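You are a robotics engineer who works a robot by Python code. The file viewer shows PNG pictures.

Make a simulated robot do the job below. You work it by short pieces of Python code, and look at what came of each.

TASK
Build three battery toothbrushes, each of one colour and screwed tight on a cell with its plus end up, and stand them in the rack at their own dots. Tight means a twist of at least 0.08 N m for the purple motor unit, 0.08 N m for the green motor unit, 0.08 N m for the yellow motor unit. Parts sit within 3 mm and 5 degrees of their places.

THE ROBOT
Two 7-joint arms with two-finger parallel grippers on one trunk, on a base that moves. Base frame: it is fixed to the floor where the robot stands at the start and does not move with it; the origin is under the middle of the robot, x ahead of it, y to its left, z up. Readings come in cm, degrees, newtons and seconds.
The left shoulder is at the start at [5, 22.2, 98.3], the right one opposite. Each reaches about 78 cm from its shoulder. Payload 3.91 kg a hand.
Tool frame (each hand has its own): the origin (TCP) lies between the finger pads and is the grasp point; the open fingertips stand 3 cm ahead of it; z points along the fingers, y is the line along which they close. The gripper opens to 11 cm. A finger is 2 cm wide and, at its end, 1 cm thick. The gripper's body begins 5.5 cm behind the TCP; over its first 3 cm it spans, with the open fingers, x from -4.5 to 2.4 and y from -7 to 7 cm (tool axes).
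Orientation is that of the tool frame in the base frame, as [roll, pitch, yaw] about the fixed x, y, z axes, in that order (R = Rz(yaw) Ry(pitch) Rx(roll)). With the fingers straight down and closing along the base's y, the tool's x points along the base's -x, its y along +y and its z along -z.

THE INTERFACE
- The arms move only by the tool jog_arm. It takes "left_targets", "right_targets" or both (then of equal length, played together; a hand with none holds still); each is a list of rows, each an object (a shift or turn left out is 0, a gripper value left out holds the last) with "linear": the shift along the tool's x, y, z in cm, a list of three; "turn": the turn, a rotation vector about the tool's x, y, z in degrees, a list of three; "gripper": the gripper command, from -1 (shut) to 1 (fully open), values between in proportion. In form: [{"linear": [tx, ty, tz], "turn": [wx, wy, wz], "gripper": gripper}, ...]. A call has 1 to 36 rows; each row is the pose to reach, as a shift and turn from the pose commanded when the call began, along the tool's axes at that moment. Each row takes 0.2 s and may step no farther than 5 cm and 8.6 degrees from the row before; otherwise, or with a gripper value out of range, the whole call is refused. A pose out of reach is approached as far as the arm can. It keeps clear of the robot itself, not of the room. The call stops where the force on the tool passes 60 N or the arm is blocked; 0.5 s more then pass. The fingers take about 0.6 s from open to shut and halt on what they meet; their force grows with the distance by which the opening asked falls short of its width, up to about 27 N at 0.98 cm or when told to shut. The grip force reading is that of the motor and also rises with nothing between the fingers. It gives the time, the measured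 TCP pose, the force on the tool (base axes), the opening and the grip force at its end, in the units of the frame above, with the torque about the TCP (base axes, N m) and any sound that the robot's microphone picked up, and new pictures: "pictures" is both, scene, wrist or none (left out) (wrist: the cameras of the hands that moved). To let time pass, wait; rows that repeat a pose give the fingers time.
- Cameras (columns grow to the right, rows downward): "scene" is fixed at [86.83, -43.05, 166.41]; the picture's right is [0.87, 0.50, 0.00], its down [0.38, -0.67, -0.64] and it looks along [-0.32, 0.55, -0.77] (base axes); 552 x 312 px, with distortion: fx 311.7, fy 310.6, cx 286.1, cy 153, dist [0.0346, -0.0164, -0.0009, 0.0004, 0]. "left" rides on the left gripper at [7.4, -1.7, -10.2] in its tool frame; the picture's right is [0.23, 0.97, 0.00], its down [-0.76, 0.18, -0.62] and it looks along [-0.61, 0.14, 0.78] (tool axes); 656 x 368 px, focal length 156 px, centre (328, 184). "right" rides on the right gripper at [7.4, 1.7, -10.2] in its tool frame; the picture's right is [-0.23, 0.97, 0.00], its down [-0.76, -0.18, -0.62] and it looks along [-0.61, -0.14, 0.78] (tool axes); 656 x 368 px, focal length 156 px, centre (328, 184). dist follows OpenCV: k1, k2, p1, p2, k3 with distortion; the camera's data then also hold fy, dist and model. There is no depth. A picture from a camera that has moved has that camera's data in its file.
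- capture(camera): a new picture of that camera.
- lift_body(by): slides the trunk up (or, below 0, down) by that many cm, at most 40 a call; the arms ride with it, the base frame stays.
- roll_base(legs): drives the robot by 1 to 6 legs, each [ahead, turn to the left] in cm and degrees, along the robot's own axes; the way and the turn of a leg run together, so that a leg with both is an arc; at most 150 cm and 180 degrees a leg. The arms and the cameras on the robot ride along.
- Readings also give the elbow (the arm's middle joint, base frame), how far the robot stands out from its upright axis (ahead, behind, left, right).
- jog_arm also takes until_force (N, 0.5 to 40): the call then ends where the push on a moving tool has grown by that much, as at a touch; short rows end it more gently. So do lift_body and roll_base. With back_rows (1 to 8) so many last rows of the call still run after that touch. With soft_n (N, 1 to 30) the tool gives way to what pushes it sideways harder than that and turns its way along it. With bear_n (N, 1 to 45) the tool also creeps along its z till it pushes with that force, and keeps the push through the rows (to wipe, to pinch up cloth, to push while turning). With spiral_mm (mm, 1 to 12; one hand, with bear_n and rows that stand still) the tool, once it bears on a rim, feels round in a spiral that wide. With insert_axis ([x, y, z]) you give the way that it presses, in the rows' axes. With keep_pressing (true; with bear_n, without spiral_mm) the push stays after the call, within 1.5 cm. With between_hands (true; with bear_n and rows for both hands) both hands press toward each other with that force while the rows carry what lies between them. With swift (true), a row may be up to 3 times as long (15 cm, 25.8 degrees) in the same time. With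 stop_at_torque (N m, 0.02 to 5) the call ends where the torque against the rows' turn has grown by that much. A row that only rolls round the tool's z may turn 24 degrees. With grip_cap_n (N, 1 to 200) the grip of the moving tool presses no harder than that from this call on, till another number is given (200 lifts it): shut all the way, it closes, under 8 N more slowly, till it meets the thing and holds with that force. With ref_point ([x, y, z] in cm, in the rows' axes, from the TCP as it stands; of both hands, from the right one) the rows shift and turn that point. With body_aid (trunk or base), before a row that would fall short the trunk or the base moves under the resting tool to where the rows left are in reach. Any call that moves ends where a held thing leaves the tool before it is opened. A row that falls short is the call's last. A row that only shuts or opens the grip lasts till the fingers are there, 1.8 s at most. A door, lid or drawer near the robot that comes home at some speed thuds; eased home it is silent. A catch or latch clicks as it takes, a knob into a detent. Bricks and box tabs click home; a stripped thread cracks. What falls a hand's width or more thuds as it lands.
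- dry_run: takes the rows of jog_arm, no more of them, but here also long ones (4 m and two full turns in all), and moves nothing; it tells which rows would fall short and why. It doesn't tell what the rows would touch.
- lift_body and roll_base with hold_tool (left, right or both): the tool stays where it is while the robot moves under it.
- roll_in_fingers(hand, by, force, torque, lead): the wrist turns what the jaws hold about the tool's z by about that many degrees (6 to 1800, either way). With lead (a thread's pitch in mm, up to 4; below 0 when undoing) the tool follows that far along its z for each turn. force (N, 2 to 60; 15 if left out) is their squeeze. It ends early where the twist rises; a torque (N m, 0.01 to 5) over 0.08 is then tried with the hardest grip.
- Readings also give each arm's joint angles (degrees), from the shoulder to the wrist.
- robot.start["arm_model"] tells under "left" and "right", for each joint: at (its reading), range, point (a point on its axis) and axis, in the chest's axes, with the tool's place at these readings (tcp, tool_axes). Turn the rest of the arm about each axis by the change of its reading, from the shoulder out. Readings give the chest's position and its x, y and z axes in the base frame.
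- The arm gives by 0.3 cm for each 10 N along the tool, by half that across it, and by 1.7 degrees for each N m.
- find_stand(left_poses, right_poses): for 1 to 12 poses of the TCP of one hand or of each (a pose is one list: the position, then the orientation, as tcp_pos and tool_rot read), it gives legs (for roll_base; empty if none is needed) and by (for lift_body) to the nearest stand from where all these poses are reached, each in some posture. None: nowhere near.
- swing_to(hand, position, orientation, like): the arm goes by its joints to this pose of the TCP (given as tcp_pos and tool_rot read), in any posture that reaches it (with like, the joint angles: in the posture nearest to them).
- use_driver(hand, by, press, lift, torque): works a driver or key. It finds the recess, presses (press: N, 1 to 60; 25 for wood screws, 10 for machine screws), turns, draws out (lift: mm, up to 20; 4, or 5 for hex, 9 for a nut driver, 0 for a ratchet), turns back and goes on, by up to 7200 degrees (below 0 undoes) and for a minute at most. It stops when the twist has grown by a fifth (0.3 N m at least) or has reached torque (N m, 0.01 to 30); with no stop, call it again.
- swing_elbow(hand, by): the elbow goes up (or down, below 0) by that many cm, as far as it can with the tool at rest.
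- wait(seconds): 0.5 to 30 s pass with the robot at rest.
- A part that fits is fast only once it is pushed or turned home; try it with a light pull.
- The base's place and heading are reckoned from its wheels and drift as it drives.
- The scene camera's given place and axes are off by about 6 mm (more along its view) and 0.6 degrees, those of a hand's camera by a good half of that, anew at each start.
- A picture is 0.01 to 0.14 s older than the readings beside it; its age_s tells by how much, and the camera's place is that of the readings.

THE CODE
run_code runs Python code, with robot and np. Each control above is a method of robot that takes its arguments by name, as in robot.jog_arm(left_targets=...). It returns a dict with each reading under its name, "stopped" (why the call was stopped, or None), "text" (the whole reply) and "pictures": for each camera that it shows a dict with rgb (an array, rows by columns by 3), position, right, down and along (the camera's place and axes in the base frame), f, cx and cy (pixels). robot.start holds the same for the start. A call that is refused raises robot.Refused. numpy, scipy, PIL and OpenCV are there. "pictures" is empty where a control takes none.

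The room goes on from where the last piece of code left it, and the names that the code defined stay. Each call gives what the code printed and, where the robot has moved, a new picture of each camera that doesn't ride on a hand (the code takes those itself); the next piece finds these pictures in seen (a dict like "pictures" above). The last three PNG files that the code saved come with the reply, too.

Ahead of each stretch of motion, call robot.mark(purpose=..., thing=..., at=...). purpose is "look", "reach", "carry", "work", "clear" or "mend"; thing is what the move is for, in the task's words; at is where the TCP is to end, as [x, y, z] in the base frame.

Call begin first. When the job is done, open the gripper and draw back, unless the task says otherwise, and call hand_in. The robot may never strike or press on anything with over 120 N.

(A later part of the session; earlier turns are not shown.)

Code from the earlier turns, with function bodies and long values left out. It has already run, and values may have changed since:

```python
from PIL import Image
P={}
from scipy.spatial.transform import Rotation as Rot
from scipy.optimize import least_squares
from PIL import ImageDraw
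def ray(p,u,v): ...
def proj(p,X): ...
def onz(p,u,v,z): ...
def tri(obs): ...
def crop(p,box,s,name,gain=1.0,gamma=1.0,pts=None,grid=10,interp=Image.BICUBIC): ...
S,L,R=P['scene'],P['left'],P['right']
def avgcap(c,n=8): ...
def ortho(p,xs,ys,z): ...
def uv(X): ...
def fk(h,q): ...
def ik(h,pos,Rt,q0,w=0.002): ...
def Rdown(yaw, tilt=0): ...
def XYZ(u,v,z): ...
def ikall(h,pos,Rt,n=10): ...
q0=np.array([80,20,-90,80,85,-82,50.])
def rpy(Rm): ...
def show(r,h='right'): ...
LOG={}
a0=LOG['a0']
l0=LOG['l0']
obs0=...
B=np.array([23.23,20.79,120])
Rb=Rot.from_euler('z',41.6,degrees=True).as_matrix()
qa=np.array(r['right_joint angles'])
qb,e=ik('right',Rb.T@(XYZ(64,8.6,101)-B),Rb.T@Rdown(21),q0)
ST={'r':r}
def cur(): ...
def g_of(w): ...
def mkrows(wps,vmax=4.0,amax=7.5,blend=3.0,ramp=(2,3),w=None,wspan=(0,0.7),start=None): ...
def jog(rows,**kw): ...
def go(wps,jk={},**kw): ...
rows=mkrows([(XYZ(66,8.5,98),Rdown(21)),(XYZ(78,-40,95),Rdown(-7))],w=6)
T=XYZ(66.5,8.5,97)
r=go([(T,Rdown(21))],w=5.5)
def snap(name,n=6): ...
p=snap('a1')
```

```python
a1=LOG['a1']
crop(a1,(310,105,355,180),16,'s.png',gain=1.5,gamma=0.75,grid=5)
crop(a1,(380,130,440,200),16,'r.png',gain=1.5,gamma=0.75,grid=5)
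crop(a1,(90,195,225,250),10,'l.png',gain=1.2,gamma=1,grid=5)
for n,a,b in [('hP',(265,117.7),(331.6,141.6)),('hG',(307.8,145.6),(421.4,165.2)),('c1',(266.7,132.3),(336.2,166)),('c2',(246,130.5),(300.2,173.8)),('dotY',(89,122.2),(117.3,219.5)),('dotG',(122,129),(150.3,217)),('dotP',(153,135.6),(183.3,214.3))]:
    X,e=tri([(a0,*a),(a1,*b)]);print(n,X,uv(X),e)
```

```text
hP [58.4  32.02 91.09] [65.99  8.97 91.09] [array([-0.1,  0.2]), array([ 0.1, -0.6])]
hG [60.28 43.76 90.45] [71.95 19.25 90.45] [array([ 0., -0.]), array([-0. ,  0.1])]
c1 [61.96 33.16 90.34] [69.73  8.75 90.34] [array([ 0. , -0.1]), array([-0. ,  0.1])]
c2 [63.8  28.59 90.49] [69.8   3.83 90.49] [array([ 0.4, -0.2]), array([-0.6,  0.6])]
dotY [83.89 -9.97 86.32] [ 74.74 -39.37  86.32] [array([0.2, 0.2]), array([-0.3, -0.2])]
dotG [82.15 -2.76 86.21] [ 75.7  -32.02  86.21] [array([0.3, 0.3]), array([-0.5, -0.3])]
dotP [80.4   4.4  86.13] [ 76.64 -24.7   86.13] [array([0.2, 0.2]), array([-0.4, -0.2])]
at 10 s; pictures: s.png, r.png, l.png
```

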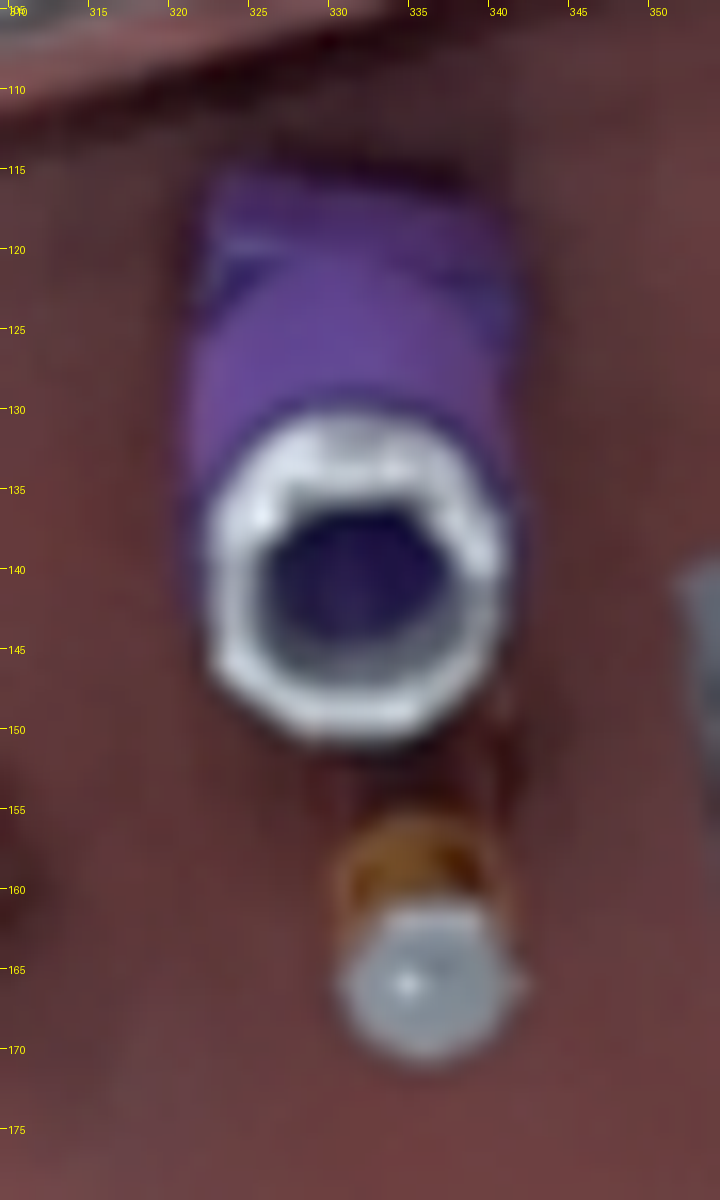

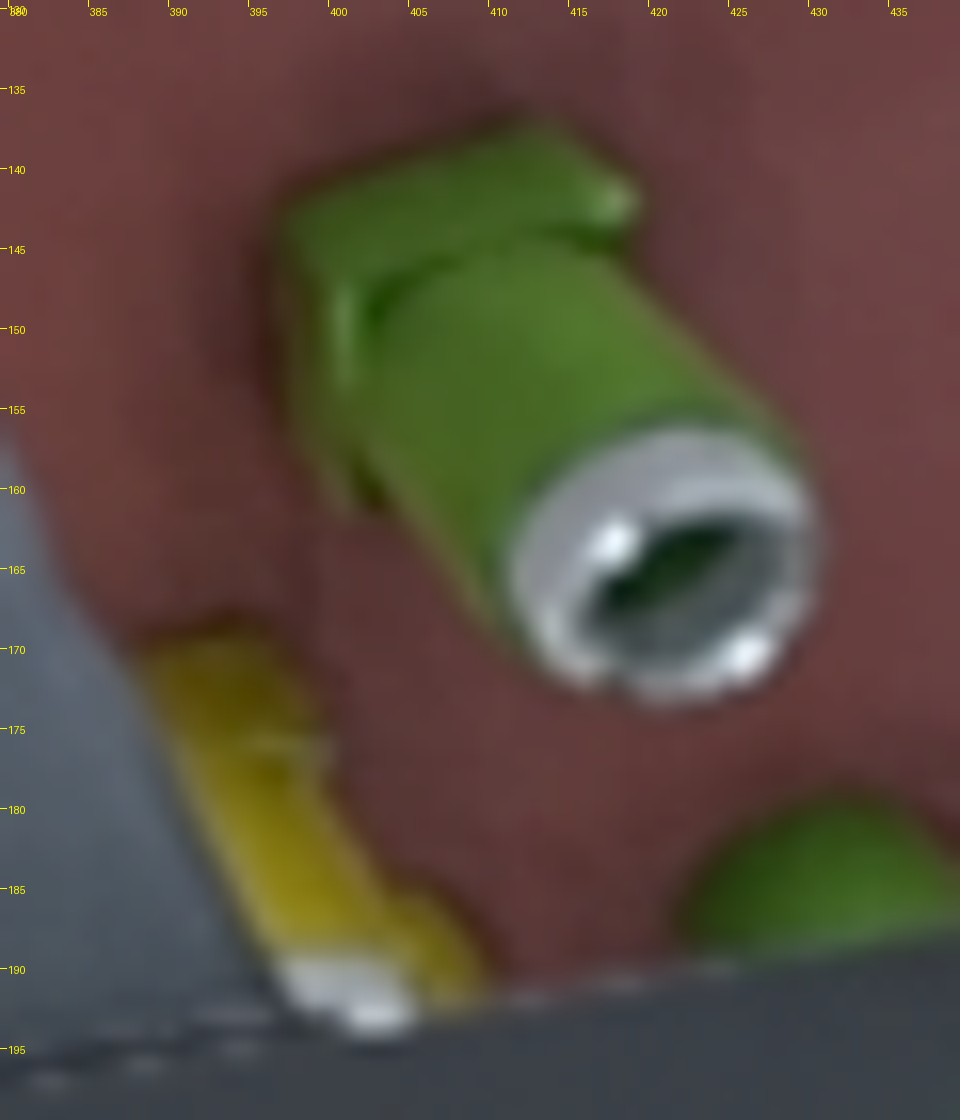

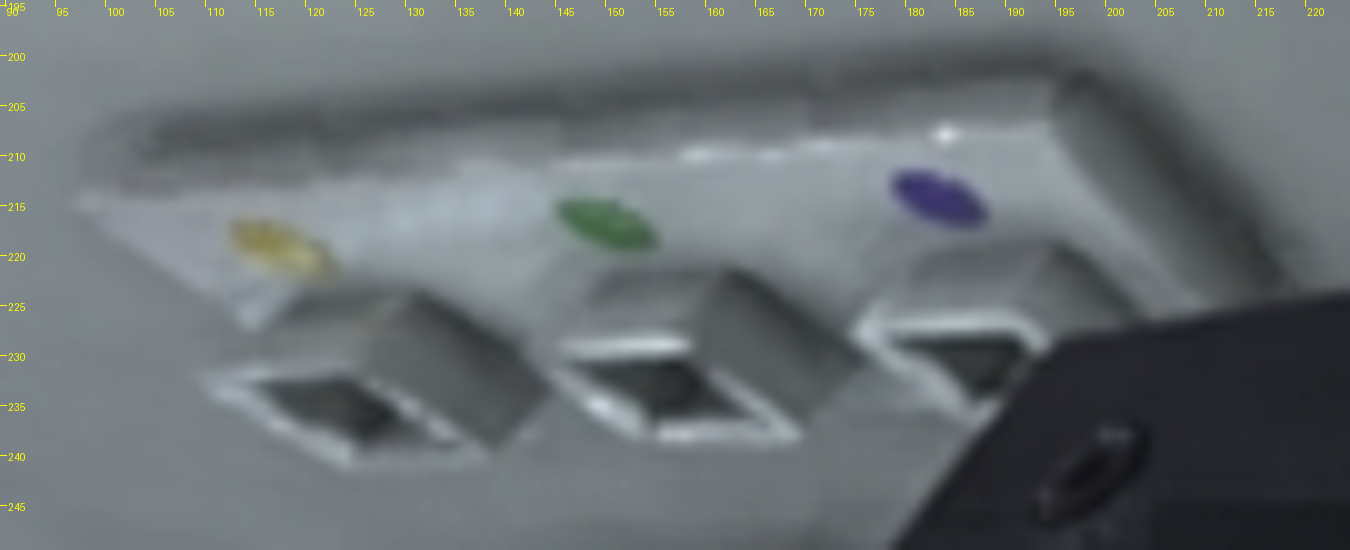

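```python
def circ(c,rad,z,n=48):
    t=np.linspace(0,2*np.pi,n);return np.stack([c[0]+rad*np.cos(t),c[1]+rad*np.sin(t),np.full(n,z)],1)
def sq(c,a,yaw,z):
    y=np.radians(yaw);ex=np.array([np.cos(y),np.sin(y)]);ey=np.array([-np.sin(y),np.cos(y)])
    return np.array([np.r_[np.array(c[:2])+a/2*(i*ex+j*ey),z] for i,j in [(-1,-1),(-1,1),(1,1),(1,-1),(-1,-1)]])
def overlay(p,box,s,name,curves,gain=1.5,gamma=.75,grid=5):
    im=crop(p,box,s,None,gain=gain,gamma=gamma,grid=grid);d=ImageDraw.Draw(im)
    for C in curves:
        q=(proj(p,C)-box[:2]+.5)*s
        d.line([tuple(x) for x in q],fill=(0,255,255),width=1)
    if name: im.save(name)
    return im
def res(x):
    px,py,pyaw,gx,gy,gyaw,a,zf,hf,zt=x
    e=[]
    e+=list((proj(a1,sq((px,py),a,pyaw,zf)[:2])-[(322.5,114.8),(339.5,116.8)]).ravel())
    e+=list((proj(a1,sq((px,py),a,pyaw,zf+hf)[:2])-[(322.3,119.5),(341.5,122.3)]).ravel())
    e+=list((proj(a1,sq((gx,gy),a,gyaw,zf)[:2])-[(396.8,142.5),(413.3,137)]).ravel())
    e+=list((proj(a1,sq((gx,gy),a,gyaw,zf+hf)[[0,1,3]])-[(401,147.5),(419,142),(401.5,161.5)]).ravel())
    e+=list(2*(proj(a1,[[px,py,zt],[gx,gy,zt]])-[(331.5,141.8),(422,166.2)]).ravel())
    e+=list(2*(proj(a0,[[px,py,zt],[gx,gy,zt]])-[(264.7,118),(307.8,145.8)]).ravel())
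    return e
s=least_squares(res,[58.4,32,0,60.3,43.7,20,2.6,85,1.2,90.5]);print(s.x,np.round(s.fun,1))
px,py,pyaw,gx,gy,gyaw,a,zf,hf,zt=s.x
def handle_curves(c,yaw,zf,a=a,hf=hf,H=zt-zf):
    return [sq(c,a,yaw,zf),sq(c,a,yaw,zf+hf),circ(c,1.25,zf+hf),circ(c,1.25,zf+H-.9),circ(c,1.08,zf+H),circ(c,.78,zf+H)]
cv=handle_curves((px,py),pyaw,zf)+handle_curves((gx,gy),gyaw,zf)
overlay(a1,(310,105,440,185),10,'s.png',cv)
overlay(a0,(250,100,330,175),14,'r.png',cv)
```

```text
[58.62 32.    1.93 60.24 43.7  26.9   2.38 85.18  1.87 90.75] [ 0.3  0.5  0.8  0.4  0.1 -0.  -0.3 -0.8 -0.4 -0.5 -0.   0.  -0.   0.1  0.   0.3  0.3  0.  -0.8 -0.4  0.3  0.   0.6  0.7 -0.5  0. ]
at 10 s; pictures: s.png, r.png
```

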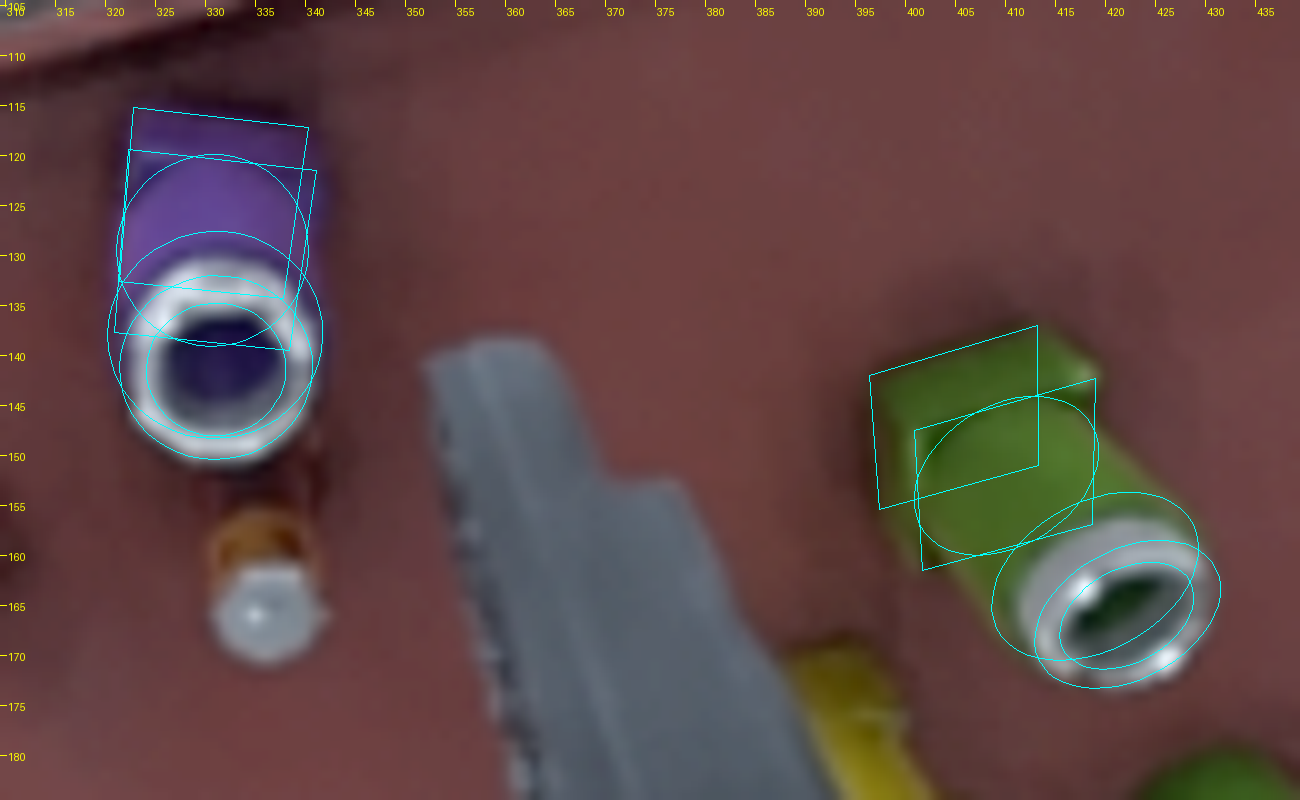

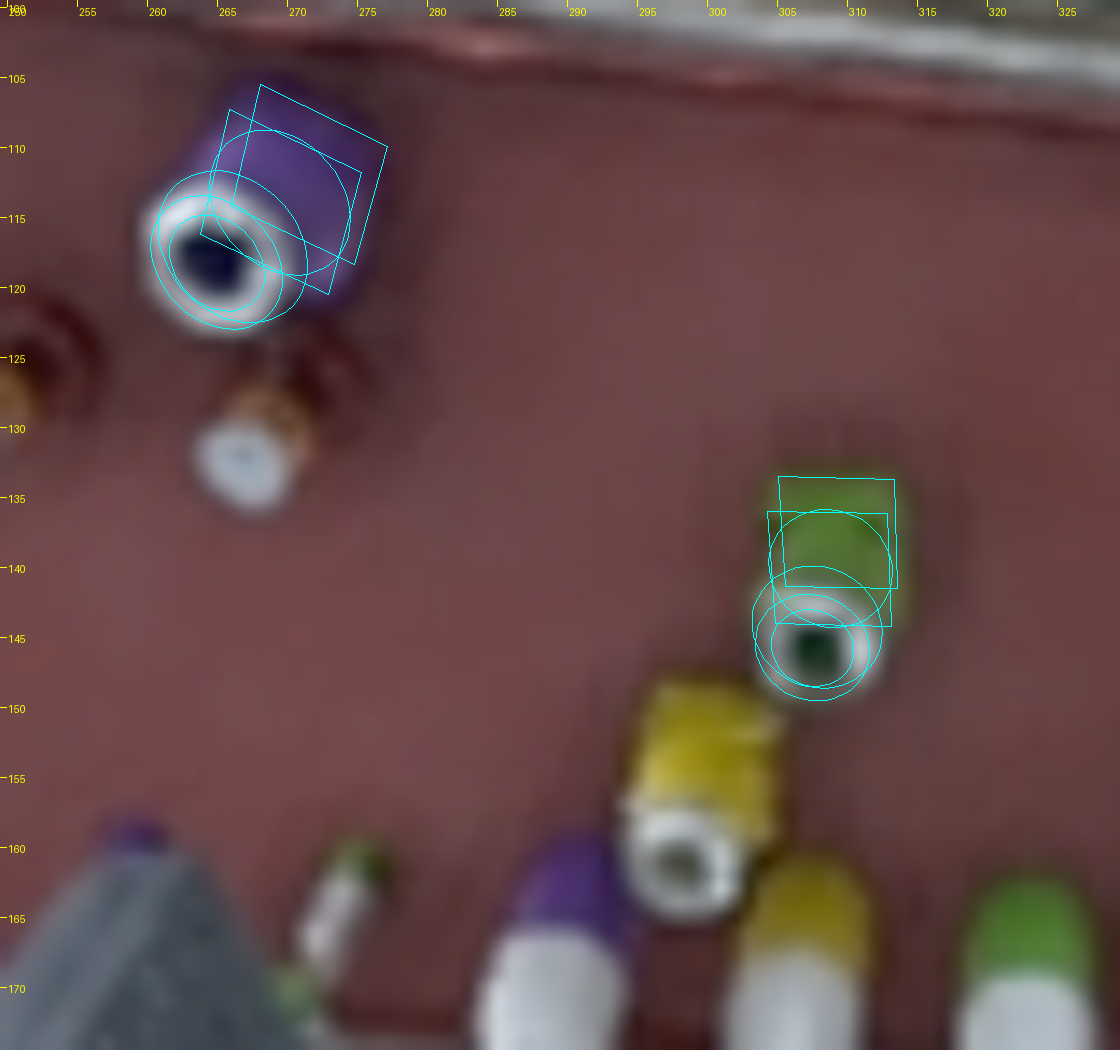

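```python
T=np.array([58.62,32.0,91.1])
robot.mark(purpose='reach',thing='purple handle',at=list(T))
r=go([(T+[0,0,3.5],Rdown(2)),(T,Rdown(2))],w=4.2,vmax=3,blend=1.5)
p=snap('a2')
def toolpts(p,Q):
    Rm=Rot.from_euler('xyz',p['rot'],degrees=True).as_matrix();return np.array(Q,float)@Rm.T+p['tcp']
def fing(p):
    w=p['w']/2
    return [toolpts(p,[[1,s*w,-3],[1,s*w,3],[-1,s*w,3],[-1,s*w,-3]]) for s in(-1,1)]
overlay(p,(270,110,400,230),9,'s.png',handle_curves((px,py),pyaw,zf)+fing(p))
overlay(a1,(270,110,400,230),9,'r.png',fing(a1))
crop(p,(0,0,656,368),2,'l.png',gain=1.4,gamma=0.8,grid=50)
```

```text
t 12.1 stop None |pos [58.79, 32.12, 91.17] uv [66.4   8.92 91.17] rot [179.7, 0.0, -177.9] F [-0.2, -0.3, 0.4] M [-0.01, -0.02, 0.04] w 4.14 gf 0.0 q [102.5, 39.5, -126.2, 123.5, -97.9, 61.0, -57.5]
   > right joints allow a turn about the tool's z of: [230.0, -110.0]
at 12 s; pictures: scene, s.png, r.png, l.png
```

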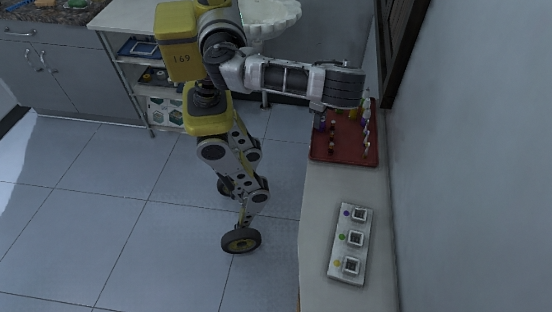

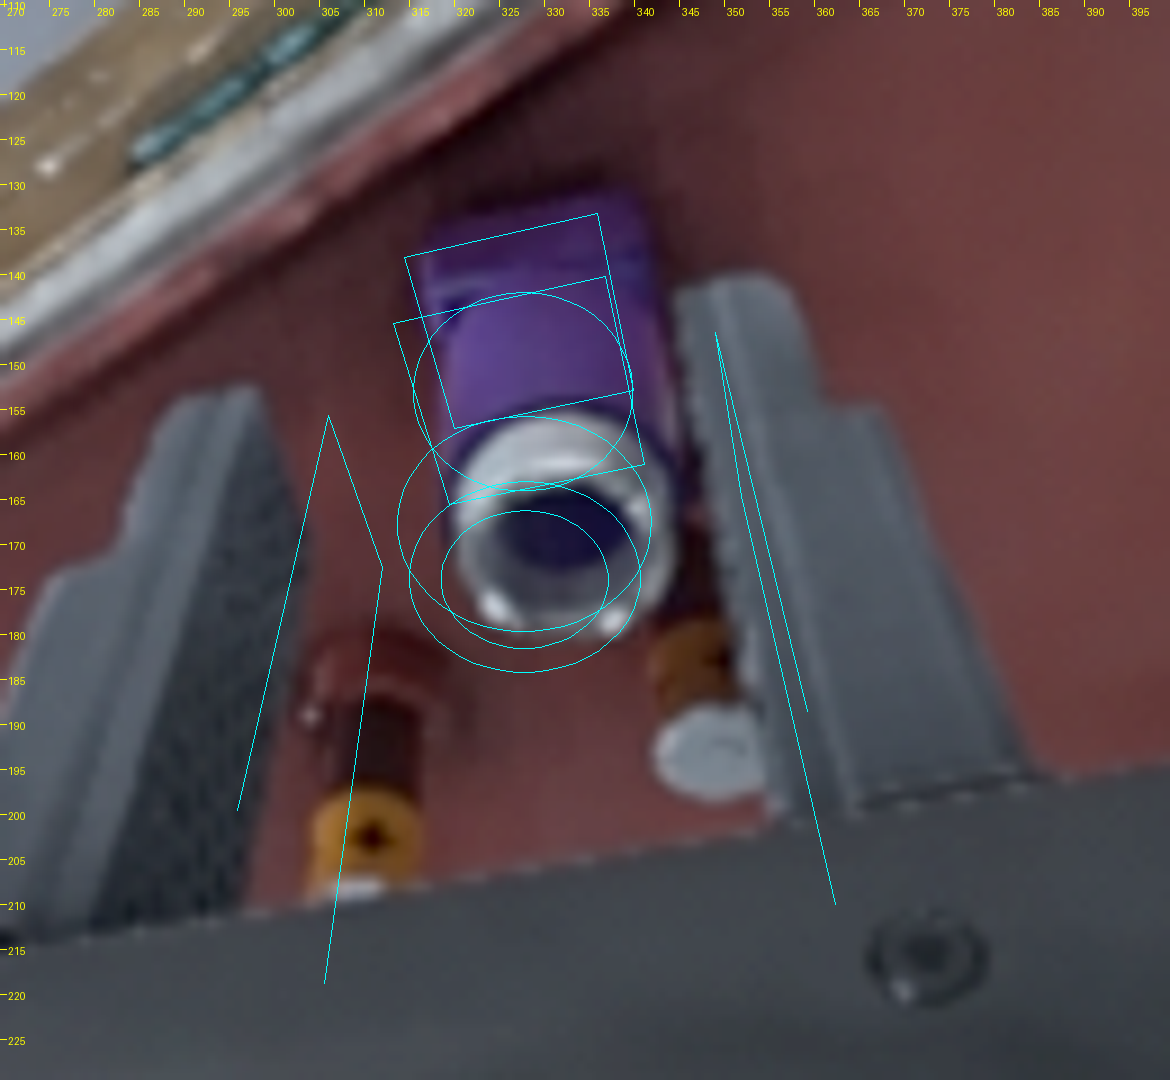

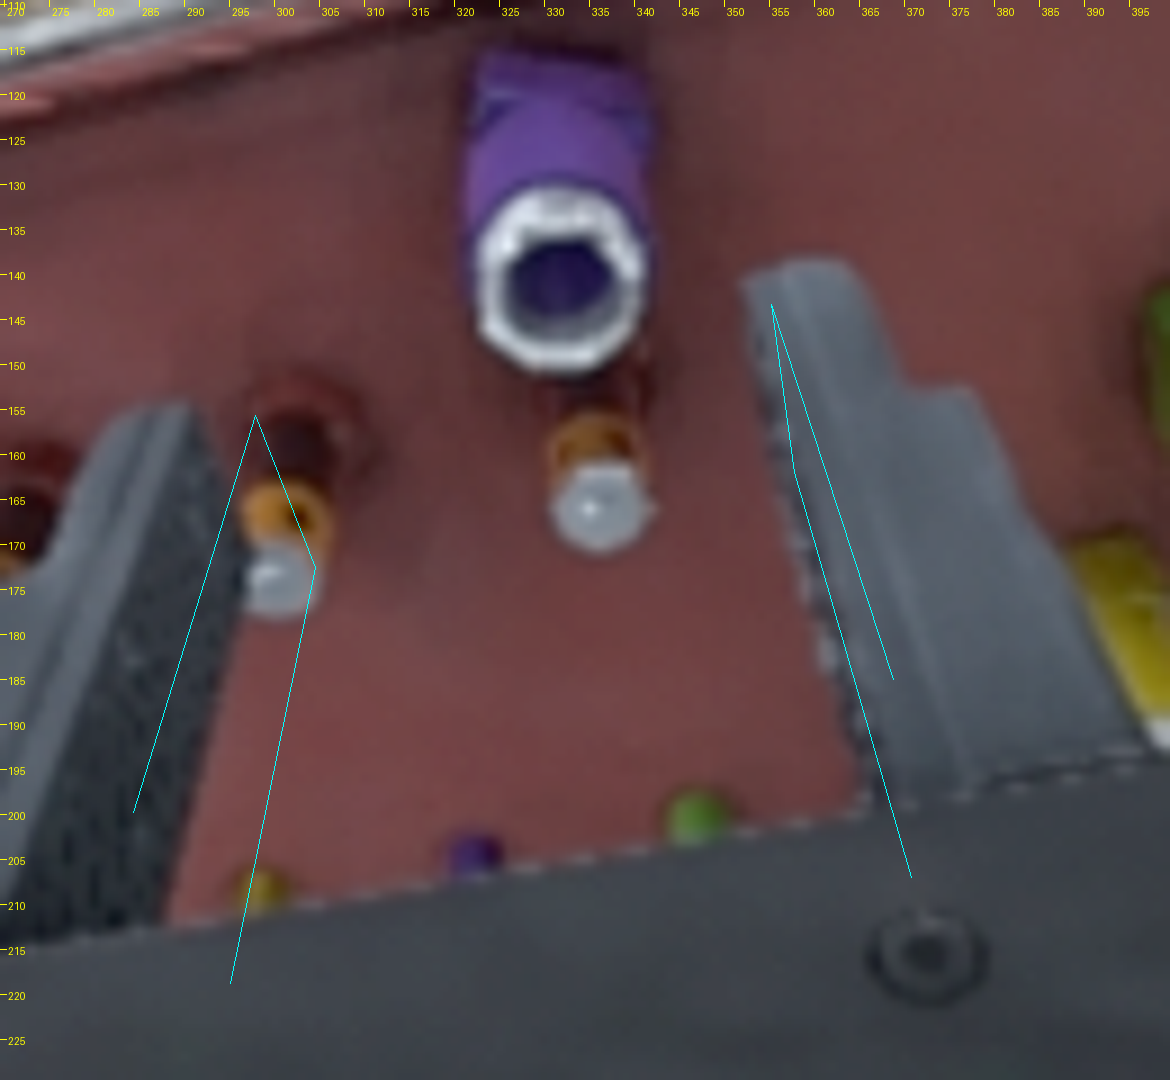

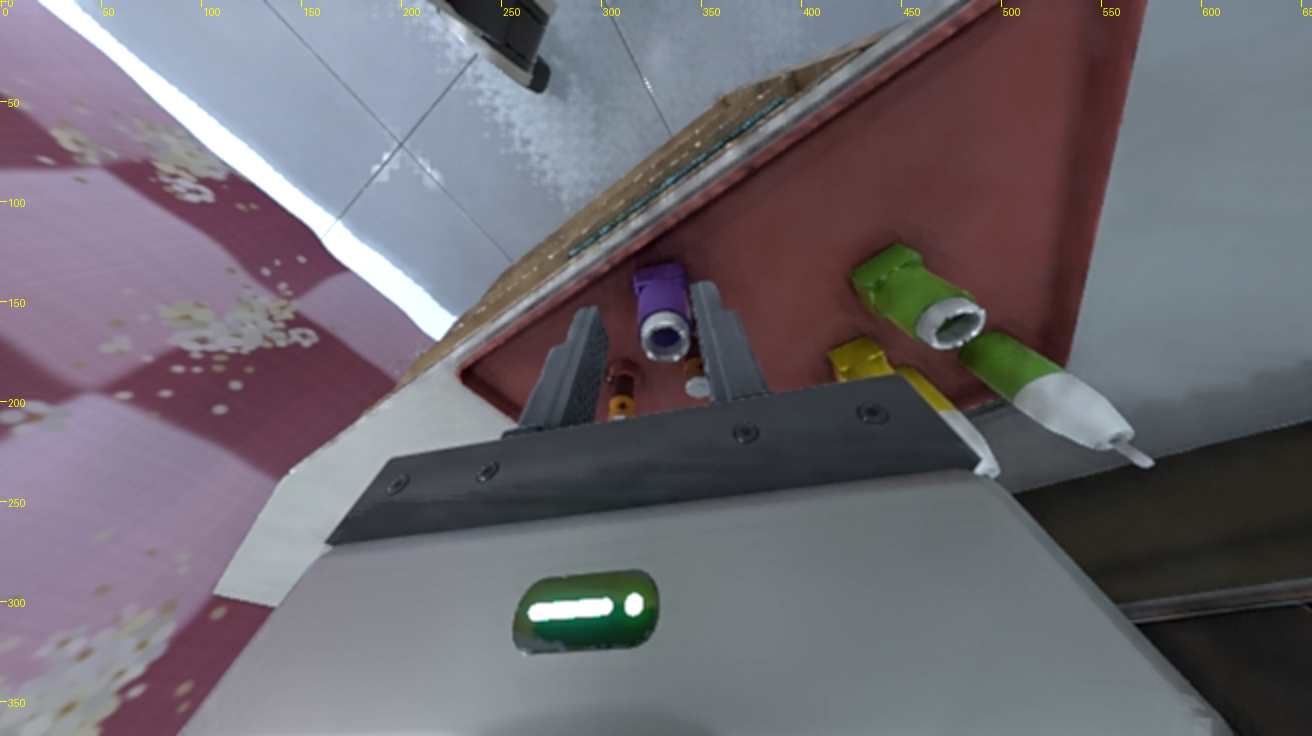

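```python
c=robot.capture(camera='right');print(c.keys());print(c['text'])
np.set_printoptions(precision=3)
for n in ['a0','a1','a2']:
    p=LOG[n];Rm=Rot.from_euler('xyz',p['rot'],degrees=True).as_matrix()
    print(n,Rm.T@(p['position']-p['tcp']),Rm.T@p['right'],Rm.T@p['down'],Rm.T@p['along'])
p=P['right'];Rm=Rot.from_euler('xyz',robot.start['right_tool_rot'],degrees=True).as_matrix();print(Rm.T@(p['position']-robot.start['right_tcp_pos']),Rm.T@p['right'],Rm.T@p['down'],Rm.T@p['along'])
a2=LOG['a2']
crop(a2,(275,120,375,215),12,'s.png',gain=1.6,gamma=0.75,grid=5)
crop(a2,(405,110,590,245),7,'r.png',gain=1.5,gamma=0.75,grid=10)
ims=[crop(a0,(240,150,290,195),12,None,gain=1.6,gamma=.8,grid=5),crop(a0,(370,120,420,165),12,None,gain=1.3,gamma=.8,grid=5),crop(a1,(265,140,315,185),12,None,gain=1.6,gamma=.8,grid=5),crop(a1,(340,125,390,170),12,None,gain=1.6,gamma=.8,grid=5)]
def tile(ims,nc,name):
    w=max(i.width for i in ims);h=max(i.height for i in ims);o=Image.new('RGB',(w*nc,h*(-(-len(ims)//nc))))
    for k,i in enumerate(ims): o.paste(i,(k%nc*w,k//nc*h))
    o.save(name)
tile(ims,2,'l.png')
```

```text
dict_keys(['stopped', 'text', 'taken', 'pictures'])
taken
a0 [  7.681   1.641 -10.24 ] [-0.226  0.974 -0.003] [-0.761 -0.179 -0.623] [-0.608 -0.139  0.782]
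a1 [  7.398   1.694 -10.383] [-0.227  0.974 -0.001] [-0.76  -0.178 -0.625] [-0.609 -0.142  0.781]
a2 [  7.498   1.61  -10.382] [-0.229  0.973 -0.001] [-0.762 -0.179 -0.622] [-0.606 -0.142  0.783]
[  7.503   1.617 -10.35 ] [-0.227  0.974 -0.001] [-0.761 -0.179 -0.624] [-0.608 -0.141  0.781]
at 12 s; pictures: s.png, r.png, l.png
```

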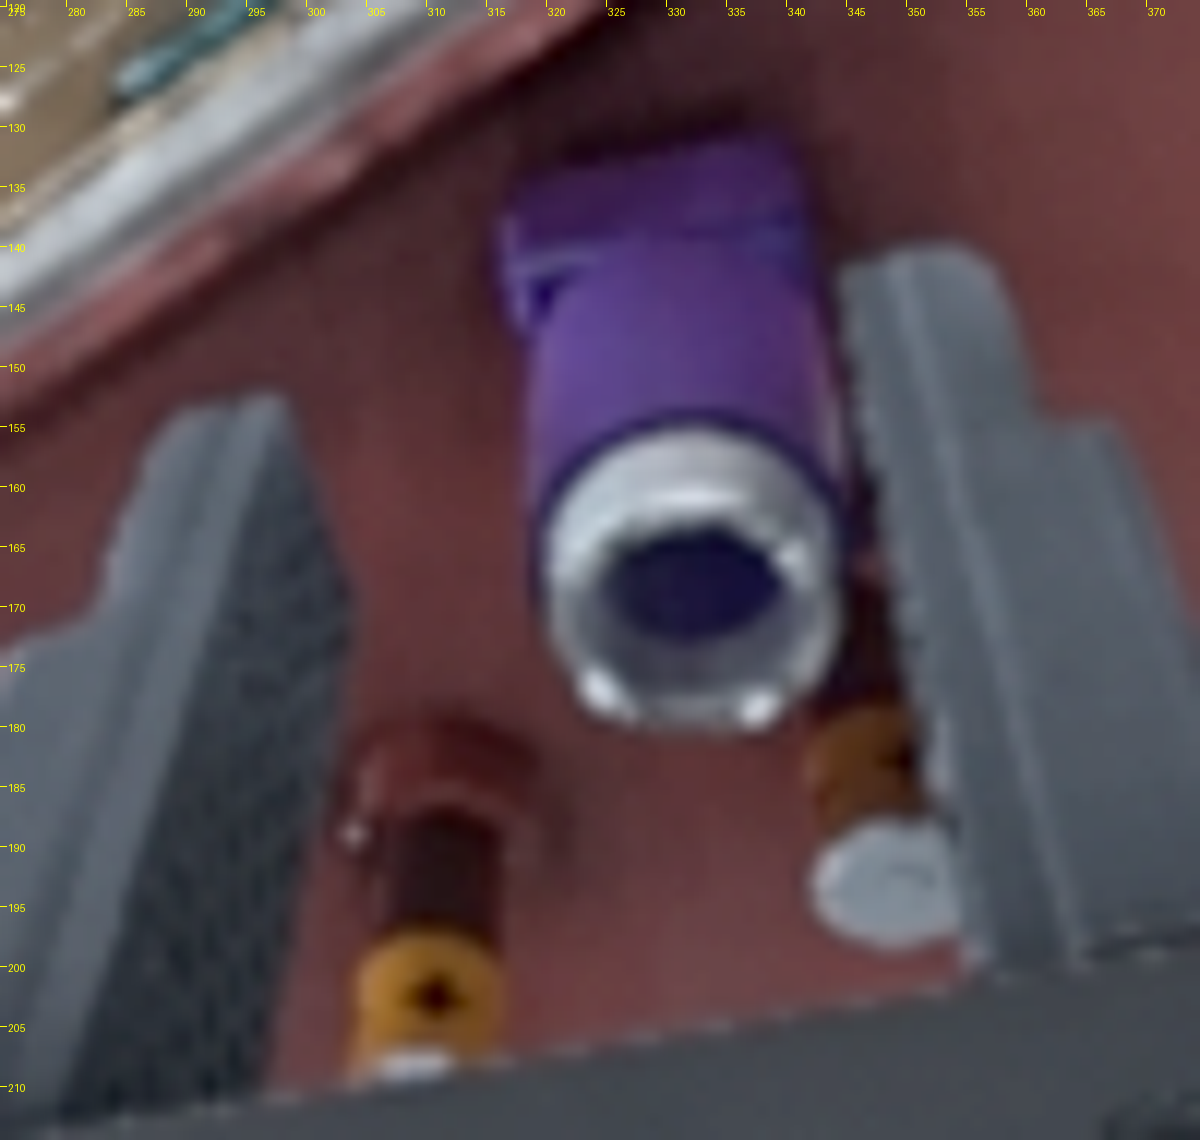

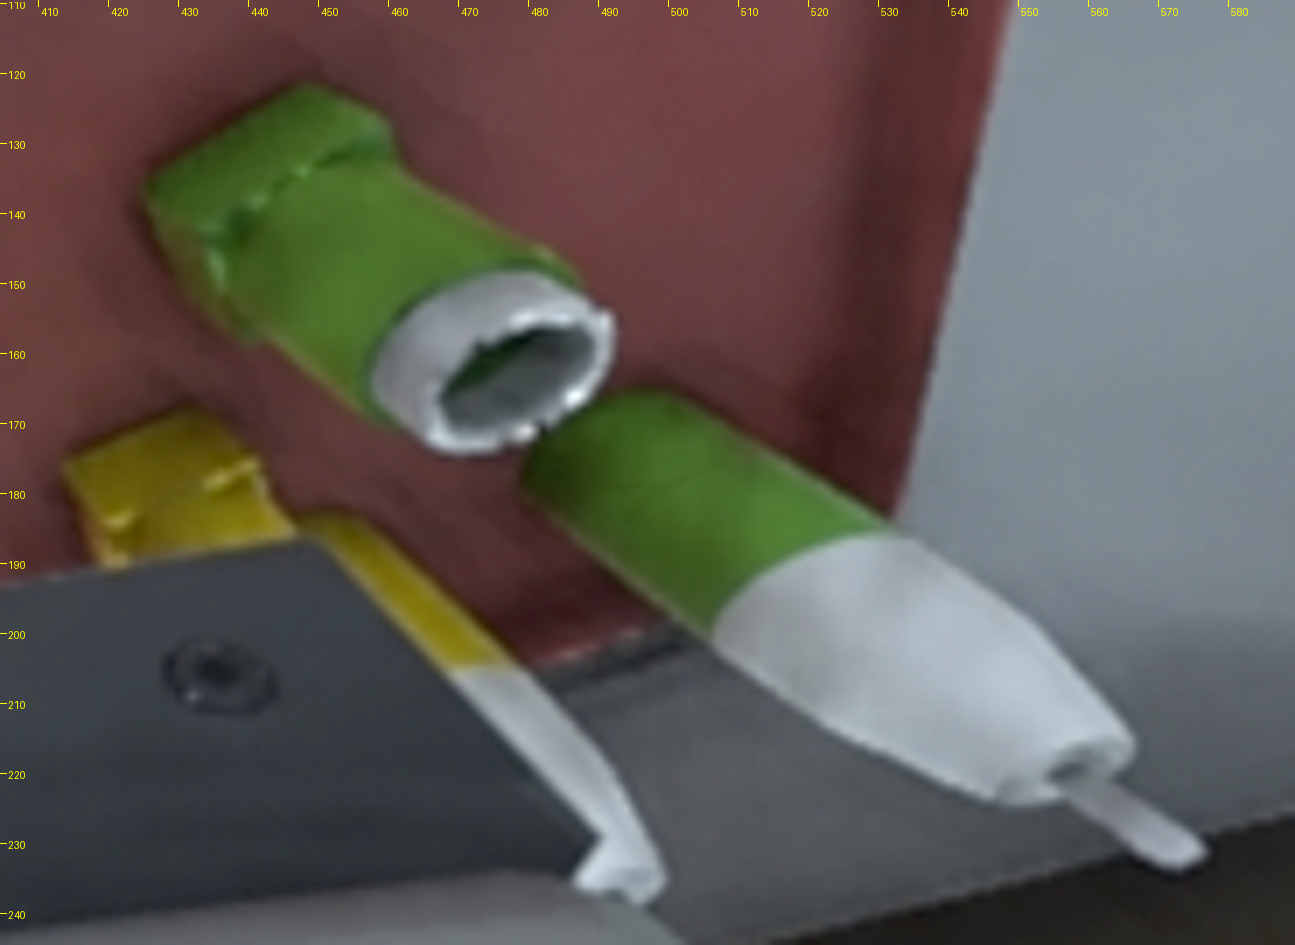

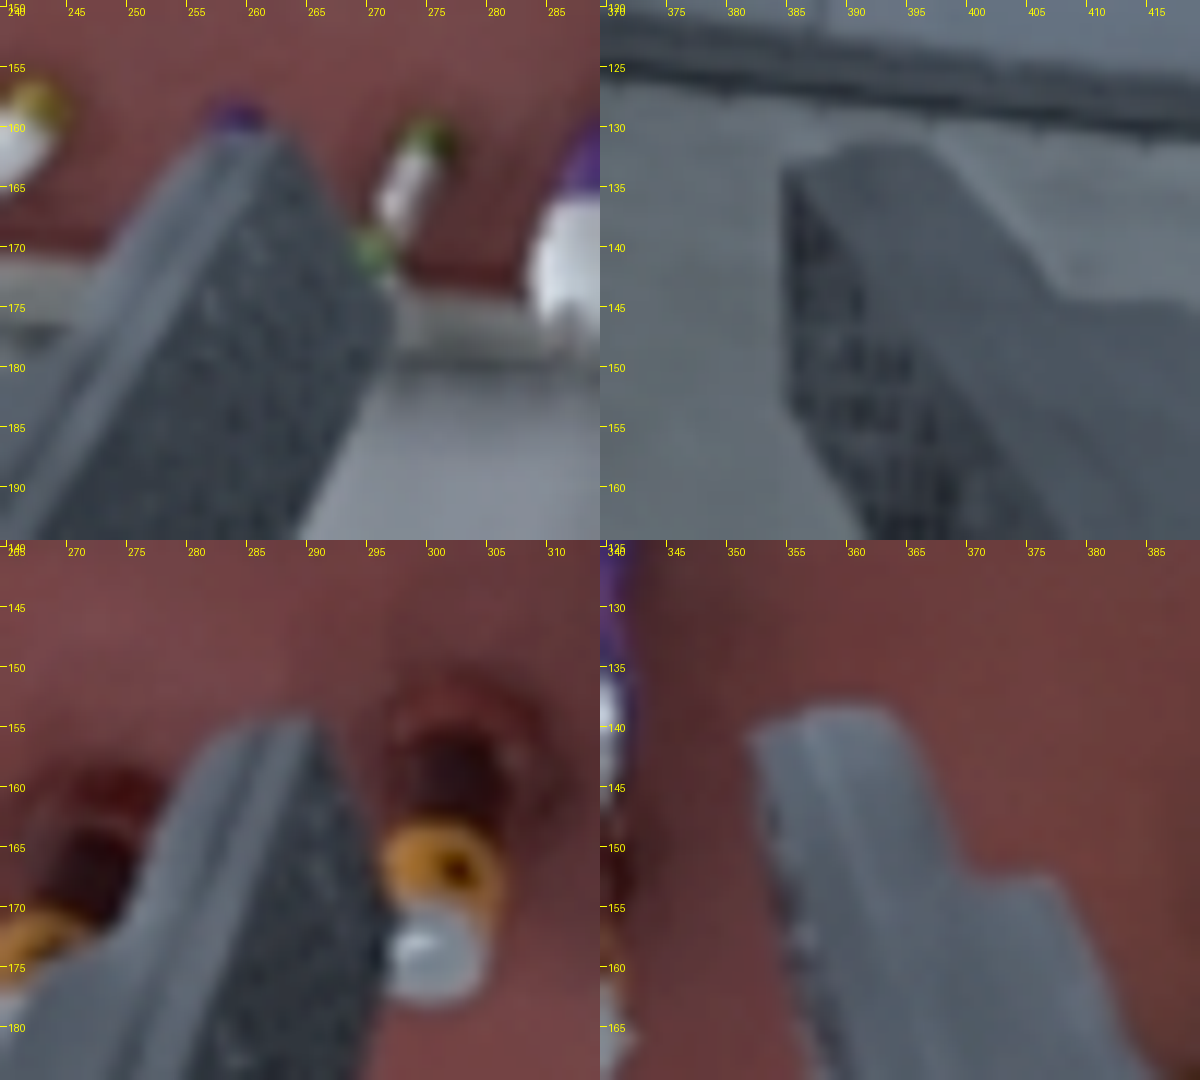

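```python
C0=np.array([7.49,1.63,-10.36]);_M=np.array([[-0.2272,0.9738,-0.001],[-0.7607,-0.1785,-0.6240],[-0.6079,-0.1412,0.7814]]).T
_u,_s,_v=np.linalg.svd(_M);RC0=_u@_v
def toolpose(p):
    R1=Rot.from_euler('xyz',p['rot'],degrees=True).as_matrix()
    R2=Rot.from_matrix(np.stack([p['right'],p['down'],p['along']],1)@RC0.T).as_matrix()
    Rm=Rot.from_matrix([R1,R2]).mean().as_matrix()
    return (p['tcp']+p['position']-R2@C0)/2,Rm
def rv(v): return Rot.from_rotvec(np.radians(v)).as_matrix()
CAL=np.zeros(6);DV={}
def view(n,cal=None,dv=None):
    cal=CAL if cal is None else cal; dv=DV.get(n,np.zeros(6)) if dv is None else dv
    p=LOG[n]
    if 'tp' not in p: p['tp']=toolpose(p)
    t,Rm=p['tp'];t=t+dv[:3];Rm=rv(dv[3:])@Rm
    Rc=Rm@RC0@rv(cal[3:])
    return dict(rgb=p['rgb'],position=t+Rm@(C0+cal[:3]),right=Rc[:,0],down=Rc[:,1],along=Rc[:,2],f=156.3,cx=327.5,cy=183.5,t=t,R=Rm,w=p['w'])
def tp(v,Q): return np.atleast_2d(np.array(Q,float))@v['R'].T+v['t']
# parameters: name -> (value, prior sigma or None)
PAR=dict(cal=(np.zeros(6),np.r_[[.3]*3,[.4]*3]),fx=(np.array([1.]),[.1]),fdw=(np.array([0.]),[.15]),fz=(np.array([3.]),[.05]),
 zf=(np.array([85.]),None),Hh=(np.array([5.6]),None),a=(np.array([2.4]),None),hf=(np.array([1.85]),None),
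 hP=(np.array([58.6,32,2.]),None),hG=(np.array([60.2,43.7,27.]),None),hY=(np.array([66.2,43.1,10.]),None),
 c1=(np.array([62,33.1]),None),c2=(np.array([63.8,28.5]),None),c3=(np.array([65.8,23.5]),None),zc=(np.array([90.3]),None),
 plus2=(np.array([63.2,28.3,89.3]),None),dotY=(np.array([83.9,-10]),None),dotG=(np.array([82.1,-2.8]),None),dotP=(np.array([80.4,4.4]),None),zp=(np.array([86.2]),None))
OBS=[]
def ob(n,fn,px,sig=.5): OBS.append((n,fn,np.array(px,float),sig))
def fc(sx,sy): return lambda x,v: tp(v,[sx*x['fx'][0],sy*(v['w']/2+x['fdw'][0]),x['fz'][0]])
for n,sx,sy,px_ in [('a0',1,-1,(262.5,160)),('a0',-1,-1,(272.7,176.3)),('a0',1,1,(384.5,133)),('a0',-1,1,(384.7,153.3)),('a1',1,-1,(290.8,153.8)),('a1',1,1,(351.5,140.2)),('a2',1,-1,(298.3,152.2)),('a2',-1,-1,(304.3,169.5)),('a2',1,1,(344.3,141.7))]: ob(n,fc(sx,sy),px_,.4)
top=lambda h:(lambda x,v:np.r_[x[h][:2],x['zf']+x['Hh']])
foot=lambda h,i,up:(lambda x,v:sq(x[h],x['a'][0],x[h][2],x['zf'][0]+up*x['hf'][0])[i])
at=lambda h,z:(lambda x,v:np.r_[x[h][:2],x[z]])
pt=lambda h:(lambda x,v:x[h])
for n,h,q in [('a0','hP',(264.7,118)),('a1','hP',(331.5,141.8)),('a2','hP',(332,170.3)),('a0','hG',(307.8,145.8)),('a1','hG',(422,166.2)),('a2','hG',(478.5,164)),('a0','hY',(298,161.2))]: ob(n,top(h),q,.3)
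for n,h,i,up,q in [('a1','hP',0,0,(322.5,114.8)),('a1','hP',1,0,(339.5,116.8)),('a1','hP',0,1,(322.3,119.5)),('a1','hP',1,1,(341.5,122.3)),
 ('a1','hG',0,0,(396.8,142.5)),('a1','hG',1,0,(413.3,137)),('a1','hG',0,1,(401,147.5)),('a1','hG',1,1,(419,142)),('a1','hG',3,1,(401.5,161.5)),
 ('a2','hP',0,0,(317,134.5)),('a2','hP',1,0,(339,130)),('a2','hP',0,1,(316,142)),('a2','hP',1,1,(341.5,137)),
 ('a2','hG',0,0,(424.5,136)),('a2','hG',1,0,(448.5,120.5)),('a2','hG',0,1,(434,143)),('a2','hG',1,1,(460.5,127.5)),('a2','hG',3,1,(440,159.5)),
 ('a2','hY',0,0,(413,176)),('a2','hY',1,0,(432.5,167)),('a2','hY',0,1,(420,184.5)),('a2','hY',1,1,(442,175.5))]: ob(n,foot(h,i,up),q,.7)
for n,h,q in [('a0','c1',(266.7,132.5)),('a1','c1',(336.2,166)),('a2','c1',(349,193.2)),('a0','c2',(246,130.5)),('a1','c2',(300.2,173.8)),('a0','c3',(225.3,128))]: ob(n,at(h,'zc'),q,.3)
ob('a1',pt('plus2'),(302.5,166.8),.3);ob('a2',pt('plus2'),(310.8,202.3),.3)
for h,q0_,q1_ in [('dotY',(89,122.2),(117.3,219.2)),('dotG',(122,129),(150.3,216.8)),('dotP',(153,135.6),(183.3,214.3))]: ob('a0',at(h,'zp'),q0_,.3);ob('a1',at(h,'zp'),q1_,.3)
EST={}
def bundle(verbose=True,thr=2):
    global CAL
    for n in set(o[0] for o in OBS):
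        if 'v_'+n not in PAR: PAR['v_'+n]=(np.zeros(6),np.r_[[.06]*3,[.08]*3])
    names=list(PAR);sz=[len(PAR[k][0]) for k in names];off=np.r_[0,np.cumsum(sz)]
    un=lambda z:{k:z[off[i]:off[i+1]] for i,k in enumerate(names)}
    vn=sorted(set(o[0] for o in OBS))
    def f(z):
        x=un(z);vs={n:view(n,x['cal'],x['v_'+n]) for n in vn}
        e=[(proj(vs[n],fn(x,vs[n]))[0]-q)/s for n,fn,q,s in OBS]
        e+=[(x[k]-PAR[k][0])/np.array(PAR[k][1] if PAR[k][1] is not None else 100.) for k in names]
        return np.concatenate(e)
    s=least_squares(f,np.concatenate([EST.get(k,PAR[k][0]) for k in names]),loss='soft_l1',f_scale=2)
    x=un(s.x);EST.update(x);CAL=x['cal'].copy()
    for n in vn: DV[n]=x['v_'+n].copy()
    sd=un(np.sqrt(np.diag(np.linalg.pinv(s.jac.T@s.jac))))
    if verbose:
        for k in names:
            if verbose is True or k in verbose: print(k,x[k].round(2),'+-',sd[k].round(2))
    e=s.fun[:2*len(OBS)].reshape(-1,2)
    print('rms',np.sqrt((e**2).mean()).round(2),[(o[0],tuple(o[2].tolist()),(ei*o[3]).round(1).tolist()) for o,ei in zip(OBS,e) if np.abs(ei).max()>thr])
bundle()
v=view('a2');print('handle in tool',v['R'].T@(np.r_[EST['hP'][:2],EST['zf']+EST['Hh']]-v['t']))
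```

```text
cal [-0.61  0.35  0.48 -0.21  0.09  0.21] +- [0.07 0.05 0.11 0.19 0.17 0.15]
fx [0.98] +- [0.02]
fdw [0.06] +- [0.03]
fz [2.99] +- [0.05]
zf [84.33] +- [0.21]
Hh [5.65] +- [0.07]
a [2.46] +- [0.03]
hf [1.9] +- [0.07]
hP [59.24 32.76  1.25] +- [0.1  0.05 1.14]
hG [60.98 44.76 27.85] +- [0.11 0.1  1.06]
hY [66.61 44.24 22.21] +- [0.16 0.1  2.59]
c1 [62.95 33.94] +- [0.16 0.06]
c2 [64.9  29.21] +- [0.17 0.08]
c3 [66.76 24.41] +- [0.19 0.12]
zc [89.08] +- [0.23]
plus2 [64.29 29.42 88.19] +- [0.2  0.08 0.26]
dotY [84.25 -9.18] +- [0.4  0.47]
dotG [82.46 -1.86] +- [0.38 0.39]
dotP [80.7   5.33] +- [0.36 0.32]
zp [85.82] +- [0.35]
v_a0 [ 0.02 -0.02  0.01 -0.01 -0.02 -0.01] +- [0.06 0.06 0.06 0.08 0.08 0.07]
v_a2 [ 0.01 -0.05 -0.06 -0.04  0.02  0.03] +- [0.05 0.05 0.06 0.08 0.08 0.08]
v_a1 [-0.04  0.07  0.05  0.05 -0.   -0.02] +- [0.05 0.05 0.05 0.08 0.08 0.07]
rms 0.53 []
handle in tool [-0.478  0.681  1.124]
at 12 s; pictures: none, as the robot has not moved
```

```python
T=np.array([59.24,32.76,90.3])
robot.mark(purpose='reach',thing='purple handle',at=list(T))
def cur():
    p=robot.capture(camera='right')['pictures']['right'];r=ST['r']
    p['tcp']=np.array(r['right_tcp_pos']);p['rot']=np.array(r['right_tool_rot'])
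    return toolpose(p)
def addclose(rows,ws):
    for w in ws: rows.append(dict(rows[-1],gripper=g_of(w)))
    return rows
rows=mkrows([(T,Rdown(1.5))],w=3.4,vmax=2)
r=jog(addclose(rows,[2.6,0]))
p=snap('a3');v=view('a3')
def hc(h,zf=None):
    x=EST;return handle_curves(x[h][:2],x[h][2],x['zf'][0] if zf is None else zf,x['a'][0],x['hf'][0],x['Hh'][0])
def fing(v):
    w=v['w']/2+EST['fdw'][0]
    return [tp(v,[[1,s*w,-3],[1,s*w,3],[-1,s*w,3],[-1,s*w,-3]]) for s in(-1,1)]
overlay(v,(280,120,380,220),12,'s.png',hc('hP')+fing(v));print(v['t'])
```

```text
t 13.8 stop None |pos [59.26, 32.65, 90.4] uv [67.025  9.245 90.4  ] rot [-179.9, 0.2, -178.6] F [-0.2, -0.7, 1.1] M [-0.01, 0.02, -0.02] w 2.41 gf 27.0 q [101.2, 37.9, -126.1, 120.9, -97.8, 60.7, -57.7]
   > right joints allow a turn about the tool's z of: [230.0, -110.0]
[59.22  32.728 90.397]
at 14 s; pictures: scene, s.png
```

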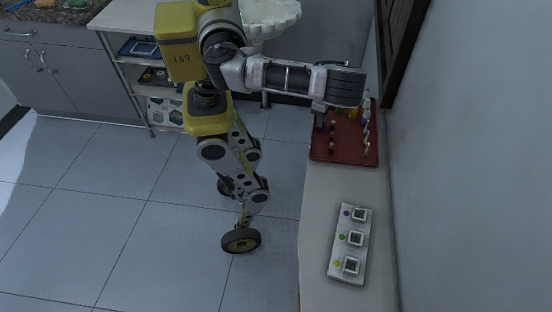

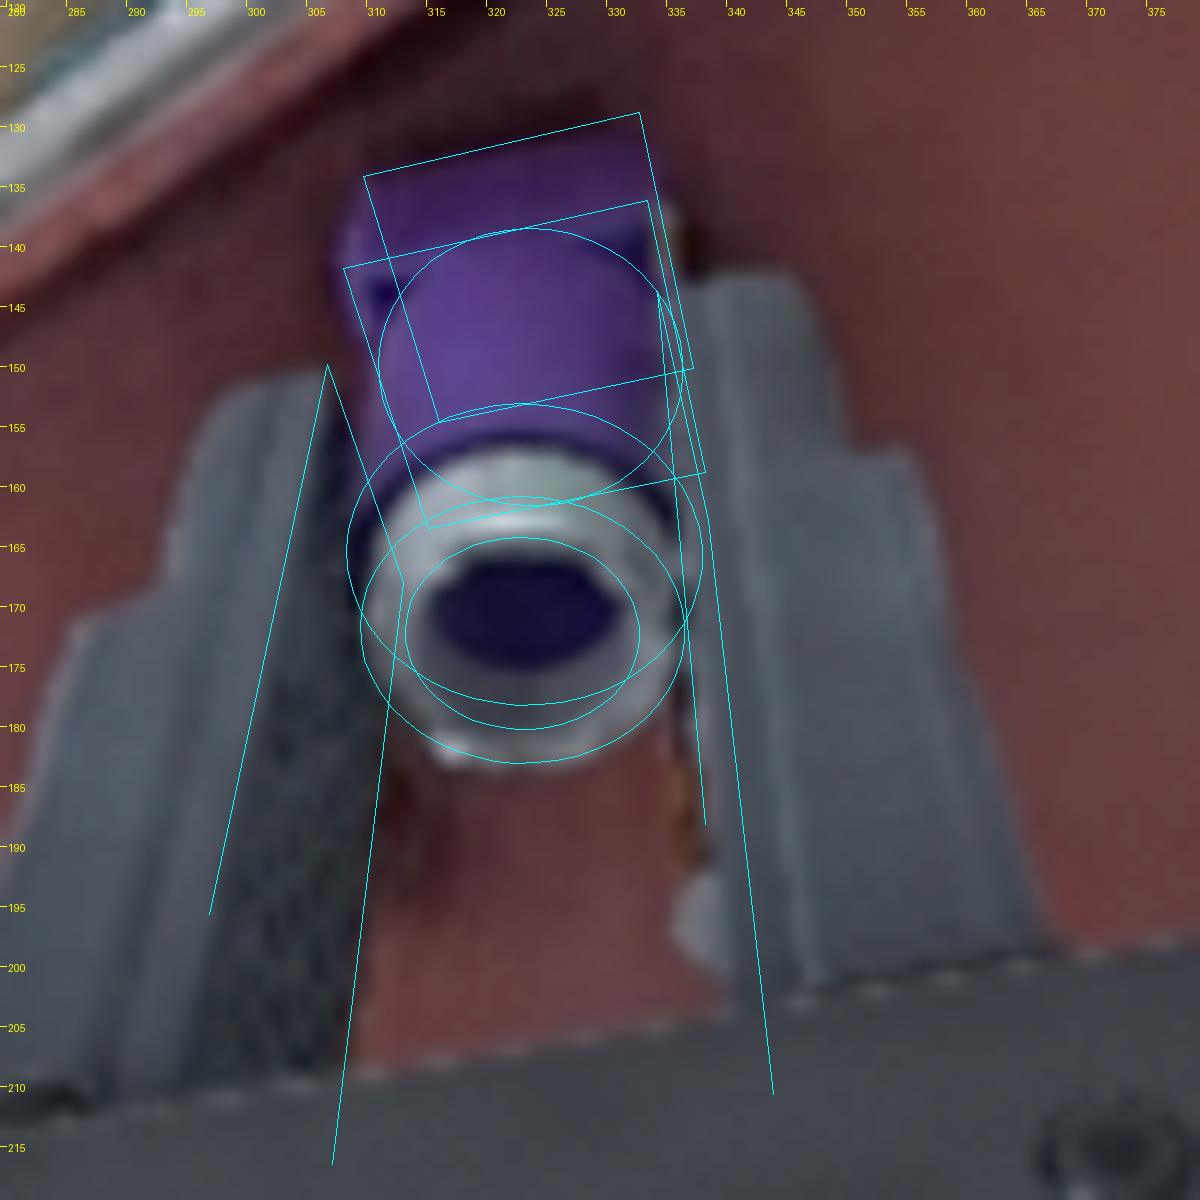

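```python
ob('a3',fc(1,-1),(306.7,150.3),.4);ob('a3',fc(1,1),(335,143.5),.5)
T=np.array([84.1,5.9,100.5]);p0,_=cur()
robot.mark(purpose='carry',thing='purple handle',at=list(T))
r=go([(p0+[0,0,10],Rdown(1.5)),(T,Rdown(13))],blend=3)
p=snap('b1');v=view('b1')
crop(v,(0,0,656,368),2,'l.png',gain=1.2,gamma=0.9,grid=50)
crop(v,(170,80,370,200),7,'s.png',gain=1.2,gamma=1,grid=10)
```

```text
t 17.0 stop None |pos [84.2, 5.8, 100.29] uv [ 80.686 -24.76  100.29 ] rot [179.9, -0.4, -167.2] F [0.1, 0.6, -0.5] M [0.0, -0.02, -0.06] w 2.41 gf 27.1 q [115.5, 90.8, -117.1, 95.3, -90.2, 88.7, -146.7]
   > right joints allow a turn about the tool's z of: [310.0, -20.0]
at 17 s; pictures: scene, l.png, s.png
```

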